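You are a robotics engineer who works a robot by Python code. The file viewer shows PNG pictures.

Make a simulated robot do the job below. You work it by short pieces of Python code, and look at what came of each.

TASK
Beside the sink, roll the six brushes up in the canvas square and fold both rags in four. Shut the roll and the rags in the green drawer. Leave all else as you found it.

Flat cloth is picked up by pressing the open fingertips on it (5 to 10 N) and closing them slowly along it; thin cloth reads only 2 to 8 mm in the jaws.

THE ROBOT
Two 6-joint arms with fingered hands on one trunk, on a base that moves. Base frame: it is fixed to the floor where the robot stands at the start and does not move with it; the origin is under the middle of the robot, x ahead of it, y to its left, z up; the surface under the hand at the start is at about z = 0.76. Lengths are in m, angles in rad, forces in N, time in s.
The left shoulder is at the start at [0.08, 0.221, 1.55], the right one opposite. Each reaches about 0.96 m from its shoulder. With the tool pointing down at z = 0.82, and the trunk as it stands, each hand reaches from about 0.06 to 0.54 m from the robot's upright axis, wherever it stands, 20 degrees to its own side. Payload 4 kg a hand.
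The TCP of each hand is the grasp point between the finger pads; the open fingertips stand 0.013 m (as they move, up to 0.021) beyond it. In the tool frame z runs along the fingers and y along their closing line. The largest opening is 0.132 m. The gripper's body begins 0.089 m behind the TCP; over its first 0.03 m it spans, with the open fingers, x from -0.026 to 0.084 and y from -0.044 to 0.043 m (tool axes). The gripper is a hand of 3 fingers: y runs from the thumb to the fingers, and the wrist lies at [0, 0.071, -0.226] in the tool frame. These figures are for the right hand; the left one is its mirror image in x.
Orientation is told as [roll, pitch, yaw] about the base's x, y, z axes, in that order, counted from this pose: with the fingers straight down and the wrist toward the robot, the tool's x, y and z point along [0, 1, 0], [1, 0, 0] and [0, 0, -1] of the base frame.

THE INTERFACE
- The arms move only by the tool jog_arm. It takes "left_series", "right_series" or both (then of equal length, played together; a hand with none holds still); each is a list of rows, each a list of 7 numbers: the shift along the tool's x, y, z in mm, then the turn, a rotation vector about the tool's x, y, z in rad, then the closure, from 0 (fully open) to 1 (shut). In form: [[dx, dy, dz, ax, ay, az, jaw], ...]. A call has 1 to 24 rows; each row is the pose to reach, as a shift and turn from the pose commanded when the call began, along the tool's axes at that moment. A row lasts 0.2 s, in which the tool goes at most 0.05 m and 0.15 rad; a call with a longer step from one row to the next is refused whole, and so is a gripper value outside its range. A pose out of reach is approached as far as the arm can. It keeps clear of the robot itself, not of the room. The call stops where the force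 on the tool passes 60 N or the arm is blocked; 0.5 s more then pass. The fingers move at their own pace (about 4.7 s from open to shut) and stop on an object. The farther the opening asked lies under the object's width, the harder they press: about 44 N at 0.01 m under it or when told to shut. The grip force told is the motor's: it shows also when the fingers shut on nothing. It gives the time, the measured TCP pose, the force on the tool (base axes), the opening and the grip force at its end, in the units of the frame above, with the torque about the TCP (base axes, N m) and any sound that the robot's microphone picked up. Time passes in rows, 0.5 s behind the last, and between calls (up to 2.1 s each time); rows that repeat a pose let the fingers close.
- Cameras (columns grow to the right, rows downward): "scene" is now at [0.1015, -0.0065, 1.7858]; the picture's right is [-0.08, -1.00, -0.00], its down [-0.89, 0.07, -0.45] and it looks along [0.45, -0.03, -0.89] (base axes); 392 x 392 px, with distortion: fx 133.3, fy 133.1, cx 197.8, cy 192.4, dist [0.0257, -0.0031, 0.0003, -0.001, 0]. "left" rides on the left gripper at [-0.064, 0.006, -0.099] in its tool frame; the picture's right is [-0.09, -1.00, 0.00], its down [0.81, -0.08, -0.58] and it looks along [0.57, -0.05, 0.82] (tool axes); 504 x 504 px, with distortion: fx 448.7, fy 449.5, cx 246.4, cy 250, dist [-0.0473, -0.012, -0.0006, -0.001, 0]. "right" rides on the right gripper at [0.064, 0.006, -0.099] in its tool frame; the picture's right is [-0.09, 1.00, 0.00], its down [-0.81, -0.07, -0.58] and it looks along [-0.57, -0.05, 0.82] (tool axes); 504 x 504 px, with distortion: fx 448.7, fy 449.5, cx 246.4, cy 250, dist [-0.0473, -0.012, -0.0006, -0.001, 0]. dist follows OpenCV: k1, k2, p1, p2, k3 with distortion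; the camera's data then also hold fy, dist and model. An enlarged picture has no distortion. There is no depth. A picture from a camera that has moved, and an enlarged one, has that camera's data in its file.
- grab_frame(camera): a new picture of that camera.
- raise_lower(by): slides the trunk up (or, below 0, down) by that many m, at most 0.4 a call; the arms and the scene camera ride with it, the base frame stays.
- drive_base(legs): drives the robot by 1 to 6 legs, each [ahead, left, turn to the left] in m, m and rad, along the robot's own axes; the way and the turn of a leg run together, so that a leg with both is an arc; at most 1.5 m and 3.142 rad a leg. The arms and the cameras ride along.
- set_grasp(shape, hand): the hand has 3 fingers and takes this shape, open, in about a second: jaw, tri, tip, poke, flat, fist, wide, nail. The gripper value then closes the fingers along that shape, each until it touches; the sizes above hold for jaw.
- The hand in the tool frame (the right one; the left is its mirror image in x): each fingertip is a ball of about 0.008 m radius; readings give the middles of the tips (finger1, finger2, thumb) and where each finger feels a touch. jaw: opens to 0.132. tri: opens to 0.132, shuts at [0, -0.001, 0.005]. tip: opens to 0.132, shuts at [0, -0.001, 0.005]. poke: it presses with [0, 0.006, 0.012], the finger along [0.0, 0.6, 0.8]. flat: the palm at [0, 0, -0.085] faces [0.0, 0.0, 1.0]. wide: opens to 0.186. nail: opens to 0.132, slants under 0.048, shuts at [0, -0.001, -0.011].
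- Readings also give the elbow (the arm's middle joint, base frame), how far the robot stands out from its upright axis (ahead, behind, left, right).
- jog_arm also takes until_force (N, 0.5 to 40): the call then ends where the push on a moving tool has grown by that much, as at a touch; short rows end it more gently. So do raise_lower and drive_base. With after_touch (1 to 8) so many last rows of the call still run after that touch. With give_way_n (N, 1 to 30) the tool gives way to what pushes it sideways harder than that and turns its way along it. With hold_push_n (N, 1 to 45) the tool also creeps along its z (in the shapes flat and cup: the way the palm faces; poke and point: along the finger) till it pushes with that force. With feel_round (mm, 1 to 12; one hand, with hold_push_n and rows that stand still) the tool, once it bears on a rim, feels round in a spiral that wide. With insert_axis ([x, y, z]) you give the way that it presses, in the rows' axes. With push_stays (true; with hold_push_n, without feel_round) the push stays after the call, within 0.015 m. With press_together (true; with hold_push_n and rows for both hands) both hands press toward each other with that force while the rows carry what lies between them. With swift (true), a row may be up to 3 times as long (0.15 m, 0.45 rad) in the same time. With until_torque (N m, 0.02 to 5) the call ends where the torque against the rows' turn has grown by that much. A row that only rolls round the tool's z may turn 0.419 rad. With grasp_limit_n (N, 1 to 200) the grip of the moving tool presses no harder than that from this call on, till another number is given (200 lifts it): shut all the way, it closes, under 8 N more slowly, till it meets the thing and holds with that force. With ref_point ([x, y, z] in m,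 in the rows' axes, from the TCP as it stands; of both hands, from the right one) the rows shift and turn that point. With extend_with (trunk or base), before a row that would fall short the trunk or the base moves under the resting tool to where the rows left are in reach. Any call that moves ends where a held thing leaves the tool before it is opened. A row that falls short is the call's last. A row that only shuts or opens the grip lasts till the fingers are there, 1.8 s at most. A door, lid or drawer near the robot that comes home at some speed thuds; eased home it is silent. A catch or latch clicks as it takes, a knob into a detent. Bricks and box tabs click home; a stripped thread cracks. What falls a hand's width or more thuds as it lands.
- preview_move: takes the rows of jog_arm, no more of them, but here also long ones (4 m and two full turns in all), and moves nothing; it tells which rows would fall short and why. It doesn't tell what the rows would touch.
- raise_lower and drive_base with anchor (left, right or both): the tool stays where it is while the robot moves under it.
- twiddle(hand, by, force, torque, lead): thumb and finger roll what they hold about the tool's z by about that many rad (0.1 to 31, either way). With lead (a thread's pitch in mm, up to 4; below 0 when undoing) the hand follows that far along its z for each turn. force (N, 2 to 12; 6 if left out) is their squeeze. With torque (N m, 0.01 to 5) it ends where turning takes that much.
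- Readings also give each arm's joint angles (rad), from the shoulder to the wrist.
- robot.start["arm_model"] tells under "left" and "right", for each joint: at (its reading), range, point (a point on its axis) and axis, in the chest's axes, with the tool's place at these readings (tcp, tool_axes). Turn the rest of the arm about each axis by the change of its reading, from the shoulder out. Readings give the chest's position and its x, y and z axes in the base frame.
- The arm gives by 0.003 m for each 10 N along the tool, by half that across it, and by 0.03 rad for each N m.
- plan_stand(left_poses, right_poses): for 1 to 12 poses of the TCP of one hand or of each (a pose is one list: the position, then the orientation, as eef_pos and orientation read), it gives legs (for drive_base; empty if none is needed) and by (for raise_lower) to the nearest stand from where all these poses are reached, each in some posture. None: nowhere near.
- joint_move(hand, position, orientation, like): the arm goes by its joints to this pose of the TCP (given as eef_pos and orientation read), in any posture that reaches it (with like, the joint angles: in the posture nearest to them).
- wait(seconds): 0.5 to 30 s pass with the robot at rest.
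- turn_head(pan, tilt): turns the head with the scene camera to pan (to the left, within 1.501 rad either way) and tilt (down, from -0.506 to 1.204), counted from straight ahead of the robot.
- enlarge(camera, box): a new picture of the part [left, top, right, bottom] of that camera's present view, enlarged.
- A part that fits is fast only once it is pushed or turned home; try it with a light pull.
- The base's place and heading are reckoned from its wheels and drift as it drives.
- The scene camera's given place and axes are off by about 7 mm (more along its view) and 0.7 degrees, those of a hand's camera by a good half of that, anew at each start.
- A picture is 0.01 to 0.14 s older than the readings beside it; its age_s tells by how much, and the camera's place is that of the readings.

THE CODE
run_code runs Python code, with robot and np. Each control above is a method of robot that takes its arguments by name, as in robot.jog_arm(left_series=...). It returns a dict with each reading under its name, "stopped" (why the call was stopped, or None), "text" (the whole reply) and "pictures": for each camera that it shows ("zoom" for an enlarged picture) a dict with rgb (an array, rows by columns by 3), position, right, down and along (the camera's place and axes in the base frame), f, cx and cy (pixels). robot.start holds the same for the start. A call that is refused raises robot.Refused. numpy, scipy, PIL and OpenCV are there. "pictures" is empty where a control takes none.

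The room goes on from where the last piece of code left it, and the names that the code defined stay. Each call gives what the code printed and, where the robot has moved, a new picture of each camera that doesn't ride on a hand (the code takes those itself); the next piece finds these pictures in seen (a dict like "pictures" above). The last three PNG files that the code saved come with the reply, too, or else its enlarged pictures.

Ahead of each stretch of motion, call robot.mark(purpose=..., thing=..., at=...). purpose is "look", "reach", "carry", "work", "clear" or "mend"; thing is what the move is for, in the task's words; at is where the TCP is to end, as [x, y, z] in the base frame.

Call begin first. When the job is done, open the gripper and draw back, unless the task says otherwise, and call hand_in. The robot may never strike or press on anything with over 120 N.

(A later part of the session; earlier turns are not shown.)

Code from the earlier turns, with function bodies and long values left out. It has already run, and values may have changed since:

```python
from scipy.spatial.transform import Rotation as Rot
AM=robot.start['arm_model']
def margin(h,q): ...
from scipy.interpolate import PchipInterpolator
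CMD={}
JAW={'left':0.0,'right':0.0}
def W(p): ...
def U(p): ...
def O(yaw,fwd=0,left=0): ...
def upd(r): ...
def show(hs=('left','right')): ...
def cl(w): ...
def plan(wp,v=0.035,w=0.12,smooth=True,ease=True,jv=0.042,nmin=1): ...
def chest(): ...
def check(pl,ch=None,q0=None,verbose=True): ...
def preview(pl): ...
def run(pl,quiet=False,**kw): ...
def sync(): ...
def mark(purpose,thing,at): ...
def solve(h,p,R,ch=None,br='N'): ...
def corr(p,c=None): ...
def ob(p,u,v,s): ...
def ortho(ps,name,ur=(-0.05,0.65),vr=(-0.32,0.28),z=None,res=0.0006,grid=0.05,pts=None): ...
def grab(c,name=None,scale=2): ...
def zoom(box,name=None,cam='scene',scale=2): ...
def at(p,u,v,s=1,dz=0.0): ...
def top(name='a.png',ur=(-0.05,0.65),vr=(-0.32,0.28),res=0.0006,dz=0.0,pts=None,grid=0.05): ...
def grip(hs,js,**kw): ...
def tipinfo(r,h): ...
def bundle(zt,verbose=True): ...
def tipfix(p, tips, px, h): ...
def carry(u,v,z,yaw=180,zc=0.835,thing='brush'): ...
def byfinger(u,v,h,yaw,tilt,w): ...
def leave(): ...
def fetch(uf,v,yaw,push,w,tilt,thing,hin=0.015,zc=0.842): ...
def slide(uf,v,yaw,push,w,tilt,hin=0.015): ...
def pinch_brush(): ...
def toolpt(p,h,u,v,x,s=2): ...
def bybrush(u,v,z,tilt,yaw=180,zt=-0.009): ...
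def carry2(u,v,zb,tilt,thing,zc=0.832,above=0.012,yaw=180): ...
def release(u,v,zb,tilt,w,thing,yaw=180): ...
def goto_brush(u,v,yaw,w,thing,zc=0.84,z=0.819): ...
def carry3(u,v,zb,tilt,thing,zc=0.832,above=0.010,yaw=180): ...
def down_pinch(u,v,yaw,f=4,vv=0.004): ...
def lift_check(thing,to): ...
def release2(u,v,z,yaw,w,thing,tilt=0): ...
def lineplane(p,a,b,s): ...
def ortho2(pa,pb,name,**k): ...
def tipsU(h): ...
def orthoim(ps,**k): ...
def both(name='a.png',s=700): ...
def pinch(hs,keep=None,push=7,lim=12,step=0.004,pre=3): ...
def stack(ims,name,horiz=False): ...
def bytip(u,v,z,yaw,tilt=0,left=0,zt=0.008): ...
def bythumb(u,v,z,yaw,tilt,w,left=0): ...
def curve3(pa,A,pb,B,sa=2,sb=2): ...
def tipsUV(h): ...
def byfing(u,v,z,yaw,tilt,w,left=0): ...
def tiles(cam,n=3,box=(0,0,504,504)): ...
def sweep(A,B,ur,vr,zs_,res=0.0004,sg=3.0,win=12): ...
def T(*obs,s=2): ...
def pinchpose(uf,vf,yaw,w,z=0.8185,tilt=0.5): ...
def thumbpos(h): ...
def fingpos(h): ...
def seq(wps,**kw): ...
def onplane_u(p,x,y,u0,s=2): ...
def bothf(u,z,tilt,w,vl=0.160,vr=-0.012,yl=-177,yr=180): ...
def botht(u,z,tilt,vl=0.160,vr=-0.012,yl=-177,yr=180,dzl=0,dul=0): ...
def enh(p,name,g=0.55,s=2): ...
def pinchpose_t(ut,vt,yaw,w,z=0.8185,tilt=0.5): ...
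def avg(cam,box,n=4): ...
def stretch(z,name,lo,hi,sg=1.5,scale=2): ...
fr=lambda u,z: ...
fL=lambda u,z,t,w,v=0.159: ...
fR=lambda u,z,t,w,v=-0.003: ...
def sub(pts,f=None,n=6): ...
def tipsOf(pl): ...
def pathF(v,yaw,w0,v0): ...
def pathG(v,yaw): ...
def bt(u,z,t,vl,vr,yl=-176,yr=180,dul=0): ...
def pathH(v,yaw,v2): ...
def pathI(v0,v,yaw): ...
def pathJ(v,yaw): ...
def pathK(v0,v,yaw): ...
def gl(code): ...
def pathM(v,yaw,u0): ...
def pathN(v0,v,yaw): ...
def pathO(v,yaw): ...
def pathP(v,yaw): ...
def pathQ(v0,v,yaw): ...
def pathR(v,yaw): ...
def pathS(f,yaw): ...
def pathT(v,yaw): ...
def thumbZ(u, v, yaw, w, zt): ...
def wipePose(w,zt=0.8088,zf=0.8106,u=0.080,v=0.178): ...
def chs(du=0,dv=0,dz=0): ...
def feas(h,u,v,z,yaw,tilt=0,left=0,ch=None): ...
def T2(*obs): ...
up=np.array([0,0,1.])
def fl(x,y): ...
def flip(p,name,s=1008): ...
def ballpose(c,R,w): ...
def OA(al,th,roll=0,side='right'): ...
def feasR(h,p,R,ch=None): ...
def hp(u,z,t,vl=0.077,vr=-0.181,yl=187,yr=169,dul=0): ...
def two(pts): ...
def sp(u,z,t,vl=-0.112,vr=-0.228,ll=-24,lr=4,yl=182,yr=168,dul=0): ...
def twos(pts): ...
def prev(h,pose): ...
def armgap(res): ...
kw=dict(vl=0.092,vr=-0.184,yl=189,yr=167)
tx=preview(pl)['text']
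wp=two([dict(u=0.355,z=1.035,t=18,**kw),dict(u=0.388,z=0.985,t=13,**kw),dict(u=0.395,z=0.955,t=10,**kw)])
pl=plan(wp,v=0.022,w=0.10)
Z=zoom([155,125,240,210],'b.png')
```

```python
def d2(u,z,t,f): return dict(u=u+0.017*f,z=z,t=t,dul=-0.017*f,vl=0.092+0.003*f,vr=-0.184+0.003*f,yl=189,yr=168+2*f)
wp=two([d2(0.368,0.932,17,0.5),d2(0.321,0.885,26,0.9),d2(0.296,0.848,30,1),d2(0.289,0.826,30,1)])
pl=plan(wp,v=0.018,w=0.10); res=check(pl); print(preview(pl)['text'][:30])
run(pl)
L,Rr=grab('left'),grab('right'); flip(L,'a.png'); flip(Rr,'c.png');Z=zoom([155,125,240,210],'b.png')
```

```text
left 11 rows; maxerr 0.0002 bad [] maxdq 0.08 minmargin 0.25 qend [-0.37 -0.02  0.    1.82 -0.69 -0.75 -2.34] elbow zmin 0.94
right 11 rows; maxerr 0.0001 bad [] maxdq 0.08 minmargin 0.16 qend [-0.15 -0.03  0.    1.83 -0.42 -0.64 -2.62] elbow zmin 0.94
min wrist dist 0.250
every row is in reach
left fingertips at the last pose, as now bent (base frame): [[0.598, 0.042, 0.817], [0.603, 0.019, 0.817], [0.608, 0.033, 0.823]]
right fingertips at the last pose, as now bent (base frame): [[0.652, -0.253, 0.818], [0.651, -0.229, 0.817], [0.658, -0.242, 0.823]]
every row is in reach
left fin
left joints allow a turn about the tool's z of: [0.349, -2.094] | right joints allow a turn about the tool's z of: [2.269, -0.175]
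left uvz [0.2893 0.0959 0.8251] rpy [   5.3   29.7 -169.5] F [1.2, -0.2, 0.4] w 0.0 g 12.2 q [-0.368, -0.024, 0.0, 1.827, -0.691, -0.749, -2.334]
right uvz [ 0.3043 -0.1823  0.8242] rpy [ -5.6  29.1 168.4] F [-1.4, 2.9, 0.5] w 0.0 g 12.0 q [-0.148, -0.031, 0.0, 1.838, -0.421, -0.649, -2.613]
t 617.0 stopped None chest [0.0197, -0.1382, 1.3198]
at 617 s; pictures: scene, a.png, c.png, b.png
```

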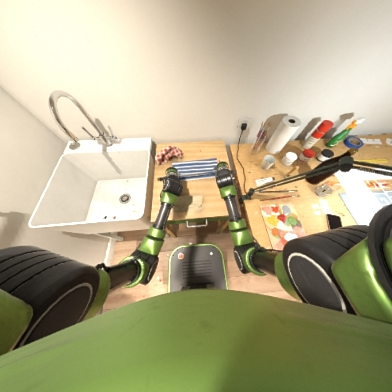

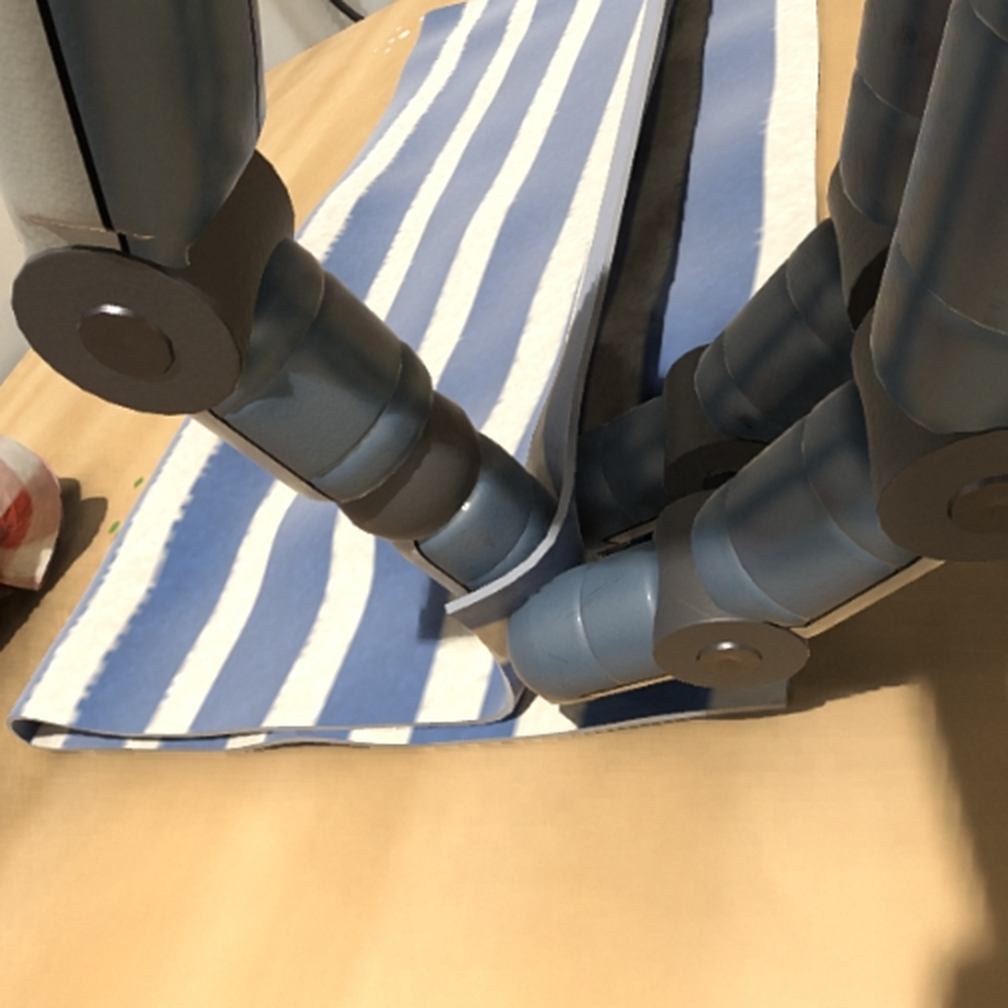

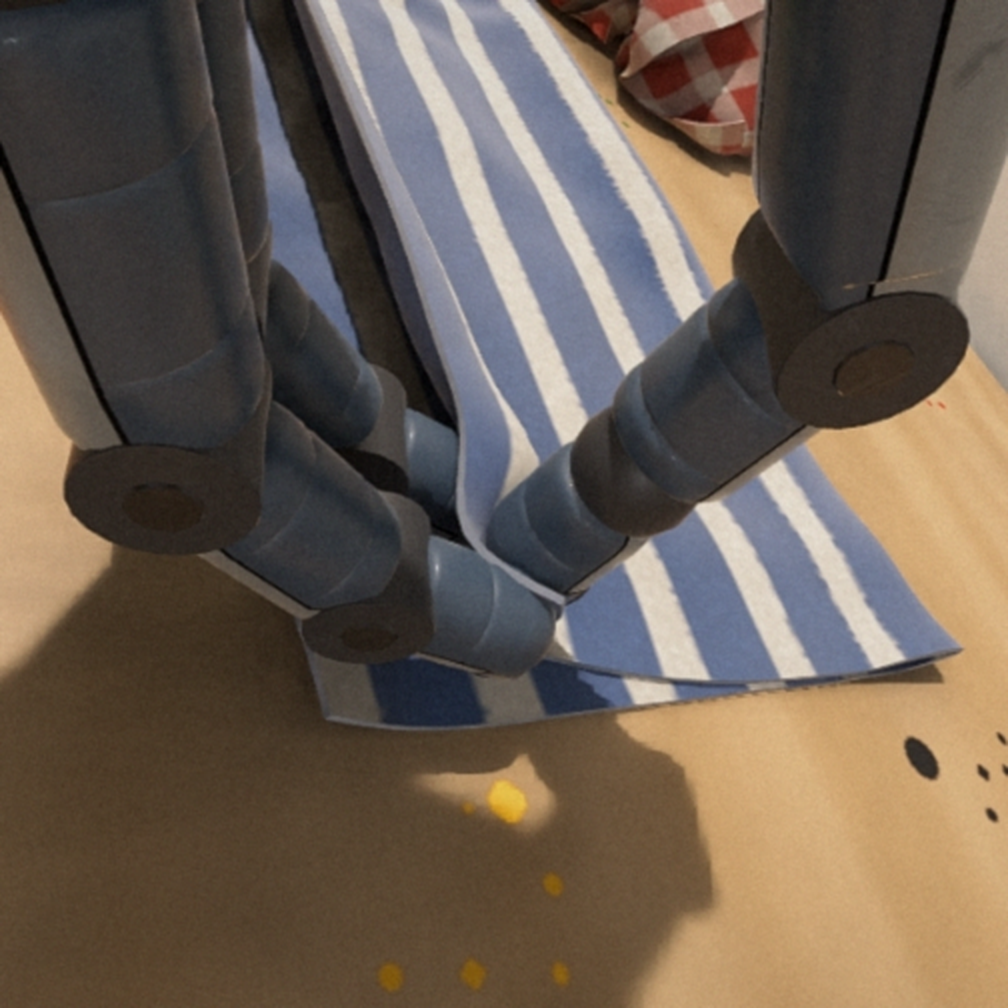

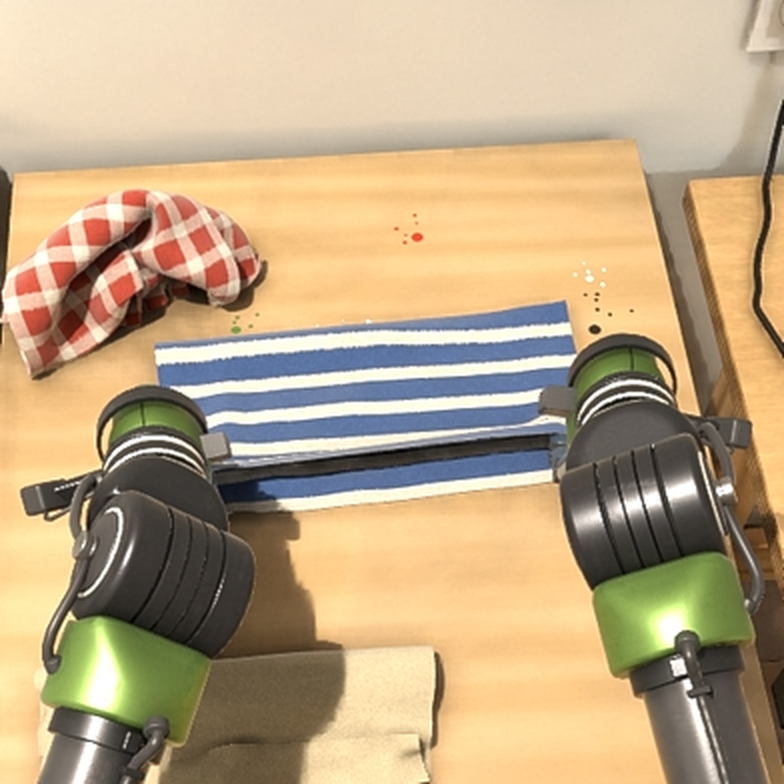

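```python
wp={}
for h,yaw in (('left',189),('right',170)):
    t=tipsU(h); f=(t[0]+t[1])/2; print(h,np.round(f,4))
    wp[h]=[byfing(f[0]-0.006,f[1],0.8150,yaw,30,0.010),byfing(f[0]-0.022,f[1],0.8140,yaw,30,0.028),byfing(f[0]-0.035,f[1],0.85,yaw,28,0.036)]
pl=plan(wp,v=0.012,w=0.10); res=check(pl); print(preview(pl)['text'][:30])
mark('clear','blue rag',wp['right'][-1][0])
run(pl)
L,Rr=grab('left'),grab('right'); flip(L,'a.png'); flip(Rr,'c.png');Z=zoom([155,125,240,210],'b.png')
```

```text
left [0.2874 0.0947 0.8171]
right [ 0.3044 -0.1813  0.817 ]
left 10 rows; maxerr 0.0001 bad [] maxdq 0.04 minmargin 0.53 qend [-0.37 -0.02  0.    1.96 -0.59 -0.89 -2.47] elbow zmin 0.94
right 10 rows; maxerr 0.0001 bad [] maxdq 0.05 minmargin 0.28 qend [-0.14 -0.03  0.    1.97 -0.33 -0.8  -2.72] elbow zmin 0.94
min wrist dist 0.255
every row is in reach
left fingertips at the last pose, as now bent (base frame): [[0.581, 0.044, 0.857], [0.586, 0.021, 0.857], [0.591, 0.035, 0.863]]
right fingertips at the last pose, as now bent (base frame): [[0.637, -0.26, 0.858], [0.635, -0.236, 0.857], [0.643, -0.249, 0.863]]
every row is in reach
left fin
left joints allow a turn about the tool's z of: [0.349, -1.745] | right joints allow a turn about the tool's z of: [1.92, -0.175]
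left uvz [0.2731 0.0995 0.8662] rpy [   4.7   27.8 -169.8] F [1.7, 0.4, 0.4] w 0.0355 g 0.0 q [-0.37, -0.03, 0.0, 1.972, -0.588, -0.892, -2.471]
right uvz [ 0.2878 -0.1871  0.8645] rpy [ -5.4  27.4 168.5] F [-0.8, 1.8, 0.1] w 0.0358 g 0.0 q [-0.138, -0.04, 0.0, 1.983, -0.333, -0.801, -2.716]
t 619.6 stopped None chest [0.0198, -0.1382, 1.3198]
at 620 s; pictures: scene, a.png, c.png, b.png
```

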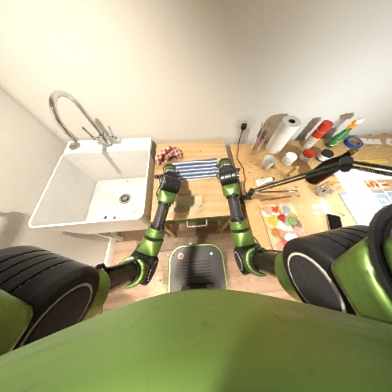

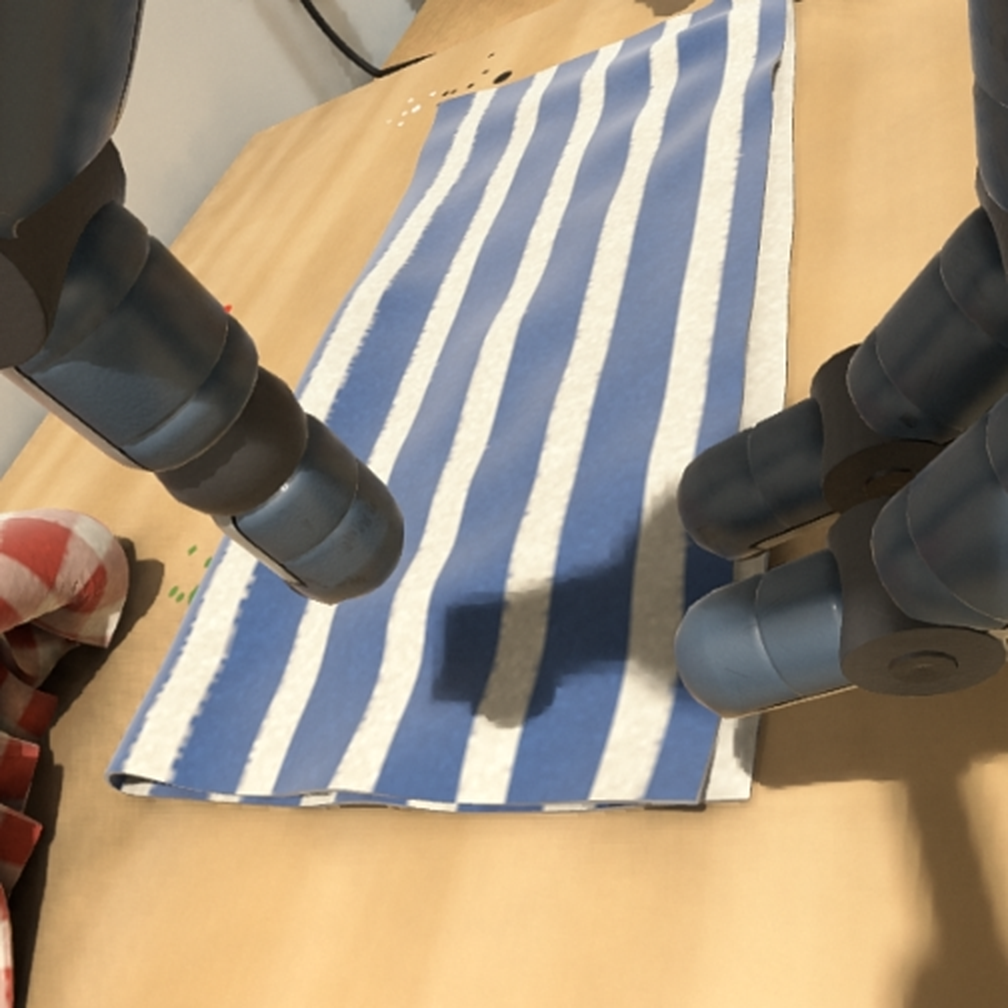

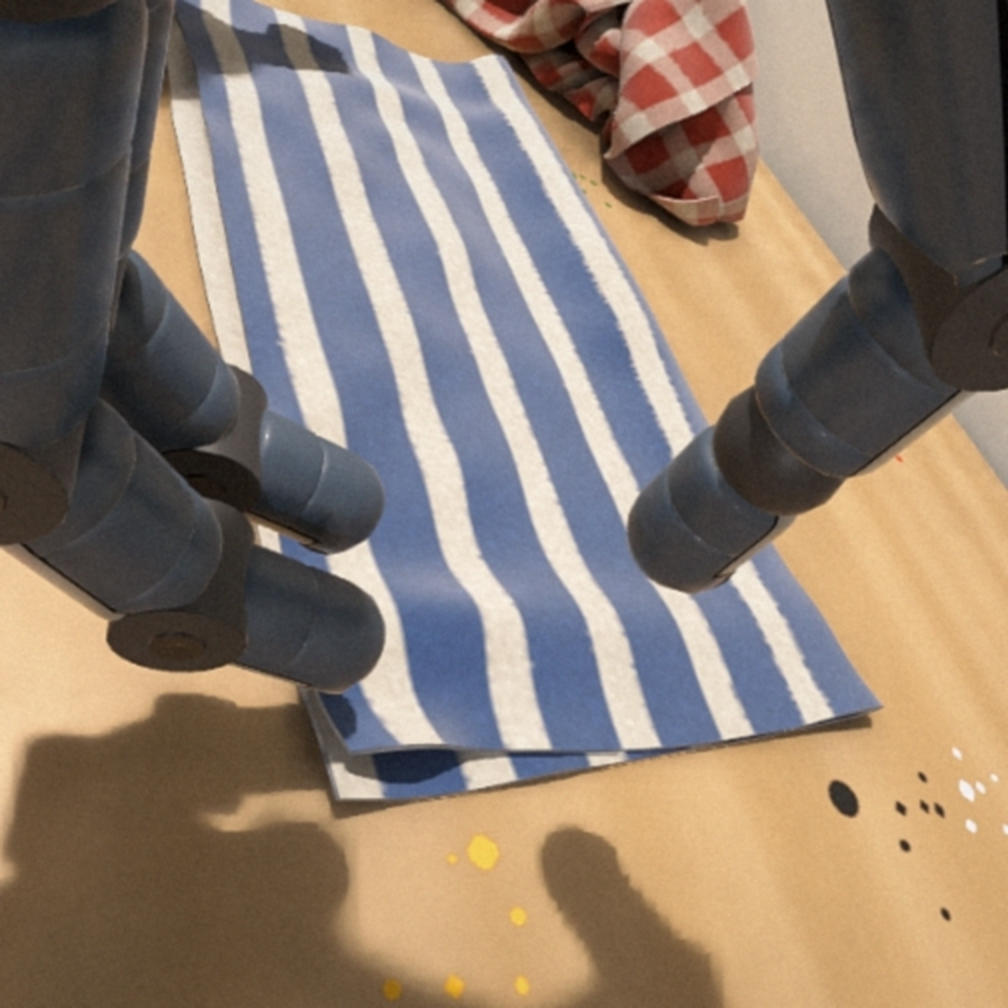

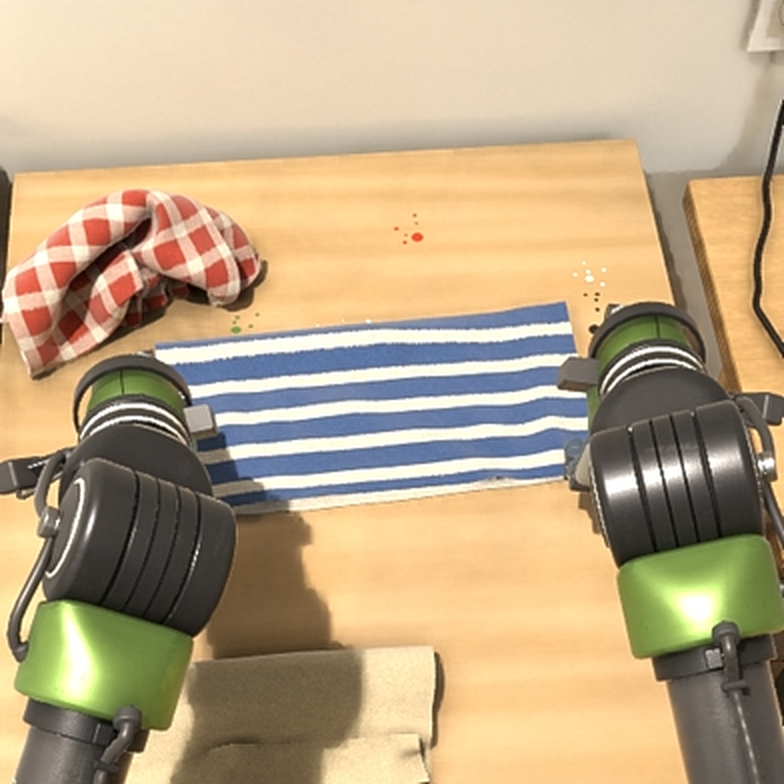

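```python
for nm,p,dz in [('bot near',(338,798),0.003),('top near',(352,750),0.007),('spine',(882,708),0.005),('mid',(640,755),0.003)]:
    print(nm,np.round(at(Rr,*fl(*p),2,dz),4))
for nm,p,dz in [('bot near',(749,797),0.001),('top near',(703,803),0.003),('spine',(108,777),0.005)]:
    print('L',nm,np.round(at(L,*fl(*p),2,dz),4))
zs=top('a.png',ur=(-0.08,0.5),vr=(-0.4,0.28))
```

```text
bot near [ 0.2803 -0.1998  0.803 ]
top near [ 0.2828 -0.1927  0.807 ]
spine [ 0.438  -0.1911  0.805 ]
mid [ 0.3506 -0.1969  0.803 ]
L bot near [0.2632 0.1069 0.801 ]
L top near [0.2702 0.1093 0.803 ]
L spine [0.4261 0.1181 0.805 ]
at 620 s; pictures: a.png
```

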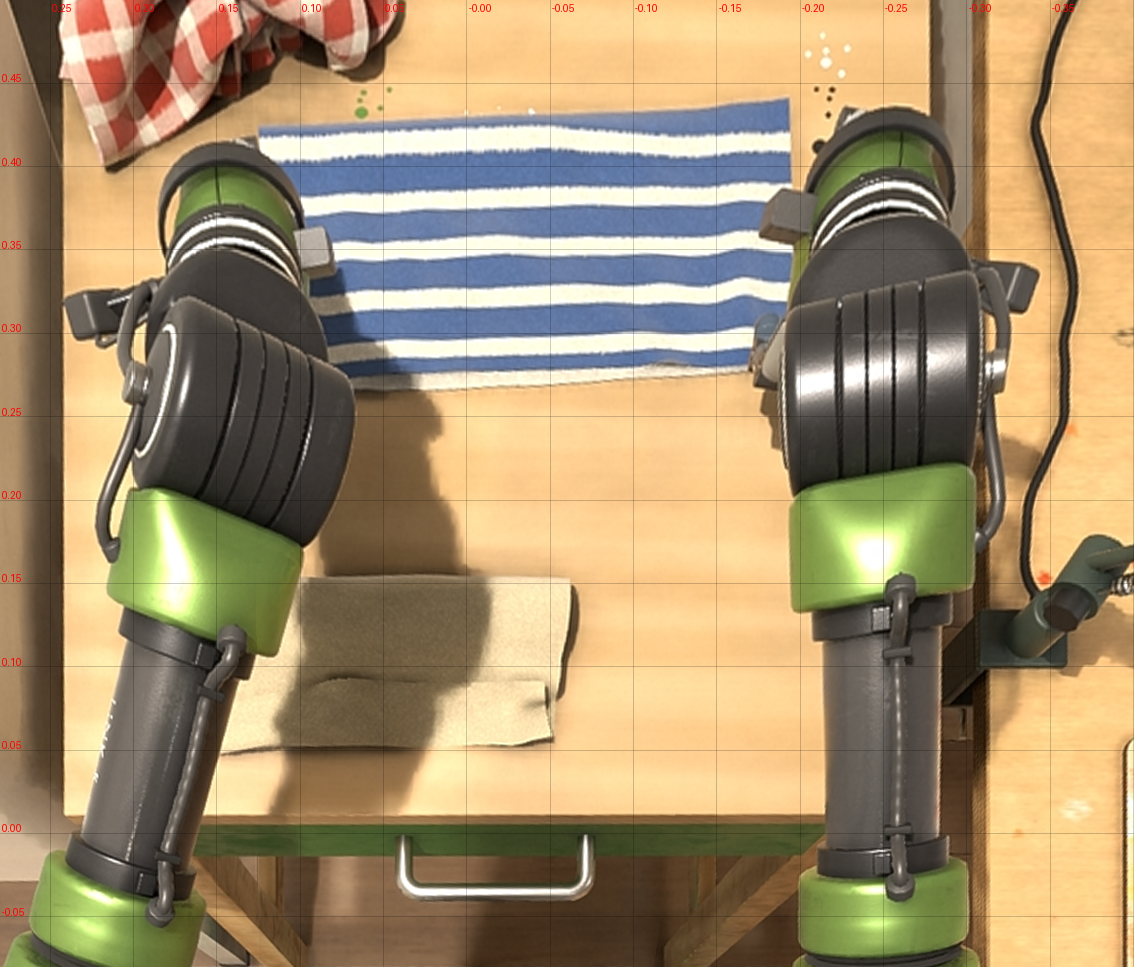

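```python
def trail(path,c0,th0,r=0.118,off=0.0,c=0.094):
    # rigid plate pulled at a pivot; path = pivot-centre (hand) positions; returns axis azimuths
    out=[]; th=np.radians(th0)
    P=np.array(path,float); t=np.linspace(0,len(P)-1,400); Pd=np.c_[PchipInterpolator(range(len(P)),P[:,0])(t),PchipInterpolator(range(len(P)),P[:,1])(t)]
    for a,b in zip(Pd[:-1],Pd[1:]):
        e=np.array([np.cos(th),np.sin(th)]); n=np.array([-e[1],e[0]]); d=b-a
        # pull point q=r e+off n ; hand centre h=r e ; v_c=F, w=(q x F)/c^2 ; d=F+w r n
        q=r*e+off*n; qp=np.array([-q[1],q[0]]); A=np.eye(2)+np.outer(r*n,qp)/c**2; F=np.linalg.solve(A,d); th+=qp@F/c**2
        out.append((b,np.degrees(th)))
    return out
for path in ([(0.36,-0.156),(0.25,-0.19),(0.13,-0.19),(0.024,-0.172)],[(0.36,-0.156),(0.25,-0.165),(0.13,-0.172),(0.024,-0.172)]):
  for off in (0,0.03,0.06):
    o=trail(path,None,-88,off=off); print(off,[(np.round(o[i][0],3).tolist(),round(o[i][1])) for i in (66,133,200,266,333,398)])
print()
for u,v,yaw in [(0.36,-0.156,180),(0.36,-0.156,176),(0.25,-0.18,145),(0.13,-0.185,112),(0.024,-0.172,92),(0.024,-0.172,86)]:
    print(u,v,yaw,[(t,feas('right',u,v,0.816,yaw,t),feas('right',u,v,0.816,yaw,t,ch=chs(du=-0.1))) for t in (0,8,15)])
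```

```text
0 [([0.306, -0.18], -103), ([0.249, -0.19], -118), ([0.188, -0.19], -133), ([0.129, -0.19], -144), ([0.074, -0.184], -154), ([0.024, -0.172], -163)]
0.03 [([0.306, -0.18], -105), ([0.249, -0.19], -122), ([0.188, -0.19], -139), ([0.129, -0.19], -152), ([0.074, -0.184], -164), ([0.024, -0.172], -174)]
0.06 [([0.306, -0.18], -108), ([0.249, -0.19], -127), ([0.188, -0.19], -146), ([0.129, -0.19], -161), ([0.074, -0.184], -174), ([0.024, -0.172], -186)]
0 [([0.306, -0.161], -104), ([0.249, -0.165], -119), ([0.188, -0.17], -133), ([0.129, -0.172], -144), ([0.074, -0.172], -152), ([0.024, -0.172], -159)]
0.03 [([0.306, -0.161], -105), ([0.249, -0.165], -122), ([0.188, -0.17], -138), ([0.129, -0.172], -151), ([0.074, -0.172], -161), ([0.024, -0.172], -169)]
0.06 [([0.306, -0.161], -105), ([0.249, -0.165], -124), ([0.188, -0.17], -143), ([0.129, -0.172], -159), ([0.074, -0.172], -171), ([0.024, -0.172], -180)]

0.36 -0.156 180 [(0, (-0.01, 0.99), (-0.01, 1.07)), (8, (0.01, 0.98), (0.01, 1.04)), (15, (0.04, 0.97), (0.03, 1.02))]
0.36 -0.156 176 [(0, (0.08, 0.99), (0.09, 1.07)), (8, (0.1, 0.98), (0.12, 1.04)), (15, (0.14, 0.97), (0.15, 1.02))]
0.25 -0.18 145 [(0, (0.59, 0.96), (0.63, 1.0)), (8, (0.68, 0.95), (0.7, 0.98)), (15, (0.68, 0.95), (0.77, 0.97))]
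0.13 -0.185 112 [(0, (0.19, 0.94), (0.27, 0.96)), (8, (0.3, 0.94), (0.36, 0.95)), (15, (0.39, 0.94), (0.46, 0.95))]
0.024 -0.172 92 [(0, (-0.12, 0.95), (-0.04, 0.95)), (8, (-0.03, 0.95), (0.04, 0.94)), (15, (0.05, 0.96), (0.13, 0.94))]
0.024 -0.172 86 [(0, (-0.18, 0.95), (-0.11, 0.95)), (8, (-0.09, 0.95), (-0.02, 0.94)), (15, (-0.01, 0.96), (0.07, 0.94))]
at 620 s; pictures: none, as the robot has not moved
```

```python
print([ (j['range']) for j in robot.start['arm_model']['right']['joints']] if 'joints' in robot.start['arm_model']['right'] else robot.start['arm_model']['right'].keys())
def q_(h,pose,ch): 
    q=solve(h,pose[0],pose[1],ch)
    return None if q is None else (round(float(margin(h,q)),2),np.round(q,1).tolist())
for du,dz in [(0,0),(0,0.1),(-0.1,0),(-0.1,0.1),(-0.15,0),(0,-0.1),(-0.1,-0.1)]:
    ch=chs(du=du,dz=dz); print('--',du,dz)
    print(' dragend',feas('right',0.024,-0.172,0.816,88,8,ch=ch),'start',feas('right',0.36,-0.156,0.816,176,0,ch=ch))
    for t in (35,45):
        print(' L',t,q_('left',byfing(0.002,-0.112,0.768,182,t,0.075,-15),ch),' R',q_('right',byfing(0.002,-0.232,0.768,170,t,0.075,10),ch))
```

```text
dict_keys(['at', 'range', 'point', 'axis', 'slides', 'tcp', 'tool_axes'])
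-- 0 0
 dragend (-0.07, 0.95) start (0.08, 0.99)
 L 35 (0.59, [-1.3, -0.2, 0.0, 1.9, -1.3, -1.2, -1.5])  R (0.36, [0.5, -0.8, 0.0, 2.2, 1.2, -0.5, 2.1])
 L 45 (0.5, [-1.4, -0.2, 0.0, 1.8, -1.5, -1.3, -1.3])  R (0.33, [0.6, -0.8, 0.0, 2.1, 1.8, -0.6, 1.5])
-- 0 0.1
 dragend (0.16, 1.05) start (0.13, 1.09)
 L 35 (0.59, [-1.3, -0.2, 0.0, 1.6, -1.4, -1.1, -1.2])  R (0.47, [0.5, -0.7, 0.0, 1.9, 1.8, -0.4, 1.5])
 L 45 (0.5, [-1.4, -0.2, 0.0, 1.4, -1.6, -1.3, -1.0])  R (0.45, [0.6, -0.7, 0.0, 1.8, 2.1, -0.7, 1.2])
-- -0.1 0
 dragend (0.0, 0.94) start (0.09, 1.07)
 L 35 (0.78, [-1.0, -0.1, 0.0, 1.8, -1.2, -0.9, -1.6])  R (0.23, [0.2, -0.5, 0.0, 2.1, 0.6, -0.4, 2.8])
 L 45 (0.81, [-1.1, -0.2, 0.0, 1.7, -1.5, -1.0, -1.4])  R (0.52, [0.3, -0.6, 0.0, 2.0, 1.6, -0.2, 1.8])
-- -0.1 0.1
 dragend (0.22, 1.04) start None
 L 35 (0.88, [-1.0, -0.1, 0.0, 1.4, -1.4, -0.8, -1.2])  R (0.7, [0.2, -0.5, 0.0, 1.8, 1.5, -0.2, 1.9])
 L 45 (0.81, [-1.1, -0.1, 0.0, 1.4, -1.7, -1.0, -1.0])  R (0.43, [0.3, -0.5, 0.0, 1.7, 2.4, -0.3, 0.9])
-- -0.15 0
 dragend (0.04, 0.95) start None
 L 35 (0.86, [-0.9, -0.0, 0.0, 1.7, -1.1, -0.8, -1.7])  R (0.05, [0.2, -0.4, 0.0, 2.0, 0.4, -0.4, 3.0])
 L 45 (0.91, [-0.9, -0.1, 0.0, 1.7, -1.5, -0.8, -1.4])  R (0.59, [0.2, -0.5, 0.0, 2.0, 1.2, -0.2, 2.2])
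-- 0 -0.1
 dragend (-0.29, 0.84) start (0.04, 0.91)
 L 35 (0.41, [-1.3, -0.2, 0.0, 2.2, -1.2, -1.3, -1.8])  R (0.05, [0.5, -0.8, 0.0, 2.5, 0.8, -0.6, 2.5])
 L 45 (0.47, [-1.4, -0.2, 0.0, 2.1, -1.4, -1.3, -1.6])  R (0.12, [0.6, -0.9, 0.0, 2.4, 1.4, -0.6, 2.0])
-- -0.1 -0.1
 dragend (-0.2, 0.85) start (0.05, 0.98)
 L 35 (0.52, [-1.0, -0.1, 0.0, 2.0, -1.0, -1.1, -1.9])  R (-0.06, [0.2, -0.5, 0.0, 2.4, 0.4, -0.6, 3.1])
 L 45 (0.56, [-1.1, -0.1, 0.0, 2.0, -1.3, -1.0, -1.7])  R (0.22, [0.3, -0.6, 0.0, 2.3, 0.7, -0.4, 2.7])
at 620 s; pictures: none, as the robot has not moved
```

```python
for du,dv,dz in [(0,0,0.05),(-0.08,0,0.05),(-0.12,0,0),(-0.08,-0.06,0.05),(-0.12,-0.1,0.0)]:
    ch=chs(du=du,dv=dv,dz=dz); print('--',du,dv,dz)
    for t in (30,40):
      for yaw in (160,172):
        out=[]
        for ln in (-12,-6,0,6):
            P=byfing(0.002,-0.222,0.768,yaw,t,0.08,ln); q=solve('right',P[0],P[1],ch)
            out.append(None if q is None else (ln,round(float(margin('right',q)),2),round(q[4],1),round(q[5],2),round(q[6],2)))
        print(t,yaw,str(out).replace('np.float64',''))
print(AM['right']['range'])
```

```text
-- 0 0 0.05
30 160 [(-12, 0.46, (-1.3), (-0.79), (-1.6)), (-6, 0.43, (-1.3), (-0.57), (-1.64)), (0, 0.42, (-1.0), (-0.33), (-1.84)), (6, 0.27, (-0.1), (-0.18), (-2.74))]
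30 172 [(-12, 0.45, (-1.3), (-0.63), (-1.79)), (-6, 0.42, (-1.2), (-0.4), (-1.87)), (0, 0.41, (-0.7), (-0.18), (-2.37)), (6, 0.42, (0.8), (-0.21), (2.47))]
40 160 [(-12, 0.41, (-1.6), (-0.9), (-1.24)), (-6, 0.38, (-1.7), (-0.64), (-1.13)), (0, 0.37, (-1.9), (-0.33), (-0.9)), (6, -0.03, (2.9), (-0.12), (0.56))]
40 172 [(-12, 0.4, (-1.7), (-0.74), (-1.36)), (-6, 0.38, (-1.9), (-0.47), (-1.17)), (0, 0.36, (-2.5), (-0.19), (-0.53)), (6, 0.37, (2.1), (-0.26), (1.13))]
-- -0.08 0 0.05
30 160 [(-12, 0.6, (-1.2), (-0.65), (-1.84)), (-6, 0.57, (-1.0), (-0.51), (-1.94)), (0, 0.56, (-0.7), (-0.39), (-2.16)), (6, 0.44, (-0.3), (-0.31), (-2.57))]
30 172 [(-12, 0.59, (-1.1), (-0.5), (-2.09)), (-6, 0.57, (-0.8), (-0.37), (-2.27)), (0, 0.33, (-0.4), (-0.28), (-2.67)), (6, -0.03, (0.3), (-0.27), (3.03))]
40 160 [(-12, 0.6, (-1.6), (-0.63), (-1.38)), (-6, 0.58, (-1.6), (-0.45), (-1.34)), (0, 0.57, (-1.5), (-0.26), (-1.31)), (6, 0.57, (-1.3), (-0.08), (-1.48))]
40 172 [(-12, 0.59, (-1.6), (-0.47), (-1.51)), (-6, 0.57, (-1.7), (-0.29), (-1.42)), (0, 0.57, (-1.8), (-0.11), (-1.23)), (6, 0.57, (1.8), (-0.09), (1.52))]
-- -0.12 0 0
30 160 [(-12, 0.51, (-1.0), (-0.7), (-2.13)), (-6, 0.48, (-0.8), (-0.6), (-2.24)), (0, 0.47, (-0.5), (-0.53), (-2.41)), (6, 0.37, (-0.2), (-0.49), (-2.64))]
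30 172 [(-12, 0.5, (-0.8), (-0.58), (-2.43)), (-6, 0.41, (-0.5), (-0.5), (-2.59)), (0, 0.17, (-0.2), (-0.45), (-2.83)), (6, -0.09, (0.1), (-0.45), (-3.1))]
40 160 [(-12, 0.53, (-1.3), (-0.59), (-1.71)), (-6, 0.51, (-1.2), (-0.45), (-1.77)), (0, 0.5, (-0.9), (-0.32), (-1.95)), (6, 0.5, (-0.4), (-0.22), (-2.38))]
40 172 [(-12, 0.53, (-1.3), (-0.44), (-1.94)), (-6, 0.51, (-1.1), (-0.3), (-2.07)), (0, 0.5, (-0.6), (-0.19), (-2.48)), (6, 0.03, (0.4), (-0.18), (2.97))]
-- -0.08 -0.06 0.05
30 160 [(-12, 0.64, (-1.2), (-0.91), (-1.74)), (-6, 0.6, (-1.2), (-0.78), (-1.74)), (0, 0.58, (-1.0), (-0.64), (-1.78)), (6, 0.57, (-0.9), (-0.5), (-1.88))]
30 172 [(-12, 0.63, (-1.2), (-0.77), (-1.93)), (-6, 0.6, (-1.1), (-0.63), (-1.95)), (0, 0.58, (-1.0), (-0.49), (-2.02)), (6, 0.57, (-0.7), (-0.36), (-2.2))]
40 160 [(-12, 0.66, (-1.5), (-0.93), (-1.42)), (-6, 0.63, (-1.5), (-0.79), (-1.37)), (0, 0.6, (-1.5), (-0.63), (-1.31)), (6, 0.58, (-1.5), (-0.45), (-1.26))]
40 172 [(-12, 0.66, (-1.5), (-0.78), (-1.57)), (-6, 0.62, (-1.5), (-0.63), (-1.5)), (0, 0.6, (-1.5), (-0.47), (-1.42)), (6, 0.58, (-1.6), (-0.29), (-1.3))]
-- -0.12 -0.1 0.0
30 160 [(-12, 0.59, (-1.1), (-1.03), (-1.92)), (-6, 0.55, (-1.0), (-0.93), (-1.92)), (0, 0.52, (-0.9), (-0.83), (-1.94)), (6, 0.5, (-0.8), (-0.72), (-1.98))]
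30 172 [(-12, 0.58, (-1.1), (-0.9), (-2.13)), (-6, 0.54, (-1.0), (-0.8), (-2.14)), (0, 0.52, (-0.8), (-0.69), (-2.17)), (6, 0.5, (-0.7), (-0.59), (-2.24))]
40 160 [(-12, 0.61, (-1.4), (-0.99), (-1.65)), (-6, 0.57, (-1.3), (-0.88), (-1.61)), (0, 0.55, (-1.3), (-0.76), (-1.58)), (6, 0.53, (-1.2), (-0.62), (-1.57))]
40 172 [(-12, 0.6, (-1.4), (-0.85), (-1.83)), (-6, 0.57, (-1.3), (-0.73), (-1.79)), (0, 0.54, (-1.2), (-0.61), (-1.76)), (6, 0.53, (-1.2), (-0.47), (-1.75))]
[[-1.8675, 1.8675], [-1.15192, 2.16421], [0.0, 0.0], [0.03491, 2.56563], [-2.86234, 2.86234], [-2.00713, 2.00713], [-3.00197, 3.00197]]
at 620 s; pictures: none, as the robot has not moved
```

```python
def presspose(u,v,yaw,tilt,w=0.10,zb=0.8105,side=1):
    """(u,v)=midpoint of outer finger ball and thumb ball; both at height zb"""
    f=np.array([0.012*side,w/2+0.008,0.005]); t=np.array([0,-(w/2+0.0088),0.004])
    R=O(yaw,tilt)
    if tilt>0:
        d=R@(f-t); ax=np.cross(d,up); ax/=np.linalg.norm(ax); ang=-np.arcsin(d[2]/np.linalg.norm(d))
        R=Rot.from_rotvec(ax*ang).as_matrix()@R
    return (W([u,v,zb])-R@((f+t)/2),R,cl(w))
DR=[presspose(0.358,-0.152,176,0),presspose(0.25,-0.184,140,3),presspose(0.13,-0.186,107,9),presspose(0.026,-0.163,84,14)]
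ch=chs(dz=0.06)
for P in DR:
    q=solve('right',P[0],P[1],ch); print(np.round(U(P[0]),4),round(margin('right',q),2),np.round(q,2),[np.round(U(P[0]+P[1]@np.array(t)),4) for t in ([0.012,0.058,0.005],[-0.012,0.058,0.005],[0,-0.0588,0.004])])
```

```text
[ 0.358 -0.146  0.815] 0.13 [-0.16  0.41  0.    1.24 -0.17 -0.97 -2.87] [array([ 0.2993, -0.1539,  0.81  ]), array([ 0.301, -0.13 ,  0.81 ]), array([ 0.4167, -0.1501,  0.811 ])]
[ 0.2535 -0.1793  0.8152] 0.71 [-0.19  0.16  0.    1.6  -0.52 -1.3  -2.22] [array([ 0.2014, -0.151 ,  0.8105]), array([ 0.2169, -0.1326,  0.8112]), array([ 0.2986, -0.217 ,  0.8105])]
[ 0.135  -0.1842  0.8158] 0.39 [-0.28 -0.13  0.    1.92 -0.67 -1.62 -1.63] [array([ 0.1075, -0.1318,  0.8105]), array([ 0.1303, -0.125 ,  0.8139]), array([ 0.1525, -0.2402,  0.8105])]
[ 0.0307 -0.1633  0.8163] 0.08 [-0.53 -0.35  0.    2.09 -0.7  -1.92 -1.05] [array([ 0.0263, -0.1043,  0.8105]), array([ 0.0494, -0.1068,  0.8163]), array([ 0.0257, -0.2217,  0.8105])]
at 620 s; pictures: none, as the robot has not moved
```

```python
mark('reach','right end of the half-folded blue rag',DR[0][0])
r=upd(robot.raise_lower(by=0.06)); sync(); show()
P0=presspose(0.358,-0.152,176,0,zb=0.8165)
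P1=presspose(0.345,-0.16,174,8,w=0.085,zb=0.86)
wp={'right':[P1,P0],'left':[(W([0.20,0.11,0.94]),O(188,30,-5),cl(0.06)),(W([0.12,0.11,0.93]),O(187,32,-10),cl(0.075))]}
pl=plan(wp,v=0.025,w=0.11); res=check(pl); tx=preview(pl)['text']; print(tx[:40])
if tx.startswith('every'):
    r=run(pl); tipinfo(r,'right')
    Rr=grab('right'); flip(Rr,'a.png')
```

```text
left uvz [0.2728 0.0993 0.9254] rpy [   4.7   27.7 -169.8] F [0.8, 0.6, 0.3] w 0.0355 g 0.0 q [-0.37, -0.03, 0.0, 1.972, -0.59, -0.892, -2.47]
right uvz [ 0.2878 -0.1874  0.9237] rpy [ -5.4  27.3 168.5] F [-0.8, 2.1, 0.1] w 0.0362 g 0.0 q [-0.138, -0.04, 0.0, 1.981, -0.333, -0.799, -2.716]
t 621.0 stopped None chest [0.0198, -0.1382, 1.3797]
right 14 rows; maxerr 0.0001 bad [] maxdq 0.08 minmargin 0.13 qend [-0.16  0.41  0.    1.26 -0.17 -0.99 -2.88] elbow zmin 1.00
left 14 rows; maxerr 0.0002 bad [] maxdq 0.08 minmargin 0.24 qend [-0.45 -0.5   0.    2.33 -0.65 -0.72 -2.23] elbow zmin 1.00
min wrist dist 0.264
every row is in reach
left fingertips at the last pose, as now bent (base frame): [[0.412, 0.029, 0.91], [0.416, 0.006, 0.916], [0.457, 0.032, 0.94]]
right fingertips at the last pose, as now bent (base frame): [[0.675, -0.213, 0.817], [0.674, -0.189, 0.817], [0.728, -0.198, 0.818]]
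every row is in reach
left fingertips at
left joints allow a turn about the tool's z of: [0.175, -1.745] | right joints allow a turn about the tool's z of: [1.92, 0.0]
right uvz [ 0.3584 -0.1456  0.8224] rpy [  0.5   0.2 175.8] F [-0.5, 0.2, -0.4] w 0.1011 g 0.1 q [-0.164, 0.401, 0.0, 1.279, -0.183, -1.0, -2.868]
left uvz [0.1196 0.1109 0.9308] rpy [  15.4   30.  -168.8] F [0.7, 0.7, 0.8] w 0.0739 g 0.0 q [-0.45, -0.511, 0.0, 2.34, -0.651, -0.723, -2.231]
t 624.3 stopped None chest [0.0197, -0.1377, 1.3797]
right tips z-ZT [0.0177, 0.0156, 0.0193] tool [[0.0129, 0.0588, 0.0046], [-0.0122, 0.058, 0.0065], [-0.0007, -0.0595, 0.0033]] touch None meanF None
at 624 s; pictures: scene, a.png
```

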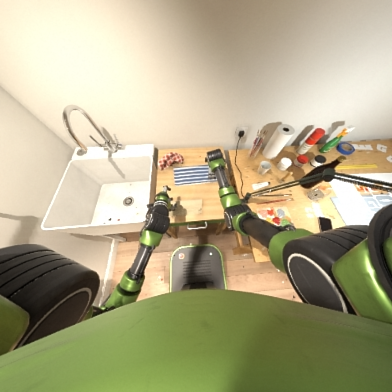

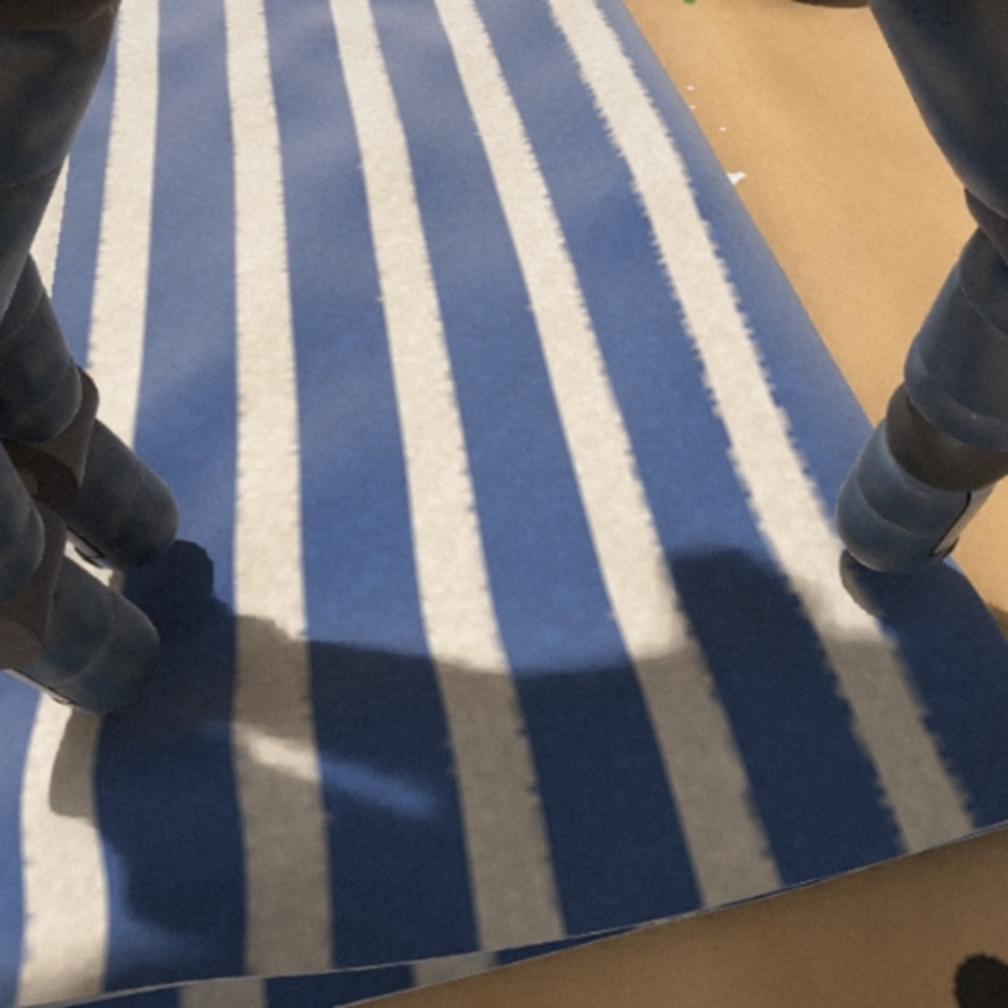

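```python
Pd=presspose(0.355,-0.152,176,0,zb=0.8085)
mark('work','blue rag: slide its short end to the bench edge',DR[-1][0])
r=run({'right':sub(CMD['right'][0],Pd[0],CMD['right'][1],cl(0.10),0.003) if False else plan({'right':[Pd]},v=0.003,ease=False)['right']},until_force=4); tipinfo(r,'right')
```

```text
right joints allow a turn about the tool's z of: [1.92, 0.0] | stopped in row 3 (right hand): the force on the tool changed by as much as was asked; the commanded pose now lies on the row's line, as far along as the tool got
right uvz [ 0.3558 -0.1456  0.8159] rpy [  0.4   0.  175.8] F [0.2, 0.4, 0.4] w 0.1011 g 0.1 q [-0.164, 0.394, 0.0, 1.271, -0.185, -0.988, -2.866]
t 625.7 stopped stopped in row 3 (right hand): the force on the tool changed by as much as was asked; the commanded pose now lies on the row's line, as far along as the tool got chest [0.0197, -0.1377, 1.3796]
right tips z-ZT [0.0114, 0.0104, 0.0126] tool [[0.0129, 0.0588, 0.0046], [-0.012, 0.0584, 0.0054], [-0.0007, -0.0595, 0.0033]] touch None meanF None
at 626 s; pictures: scene
```

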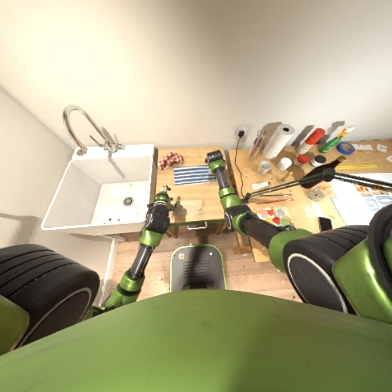

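```python
pl=plan({'right':[presspose(0.247,-0.184,140,3),presspose(0.13,-0.186,107,9),presspose(0.027,-0.163,84,14)]},v=0.018,w=0.07)
rows_=pl['right']; print(len(rows_)); check(pl)
k=10
c=(CMD['right'][0],CMD['right'][1],JAW['right'])
r=run({'right':[c]*3+rows_[:k]},hold_push_n=6); tipinfo(r,'right')
Rr=grab('right'); flip(Rr,'a.png'); Z=zoom([155,130,240,215],'b.png')
```

```text
25
right 25 rows; maxerr 0.0001 bad [] maxdq 0.10 minmargin 0.08 qend [-0.53 -0.34  0.    2.09 -0.7  -1.92 -1.05] elbow zmin 1.00
right joints allow a turn about the tool's z of: [1.222, -0.698]
right uvz [ 0.2484 -0.1797  0.8145] rpy [ -1.8  -0.7 138.7] F [1.5, 0.6, 7.4] w 0.1002 g 0.0 q [-0.194, 0.14, 0.0, 1.621, -0.525, -1.314, -2.203]
t 628.9 stopped None chest [0.0185, -0.1377, 1.3797]
right tips z-ZT [0.0102, 0.0102, 0.0105] tool [[0.0129, 0.0588, 0.0046], [-0.012, 0.0584, 0.0054], [-0.0007, -0.0595, 0.0033]] touch None meanF None
at 629 s; pictures: scene, a.png, b.png
```

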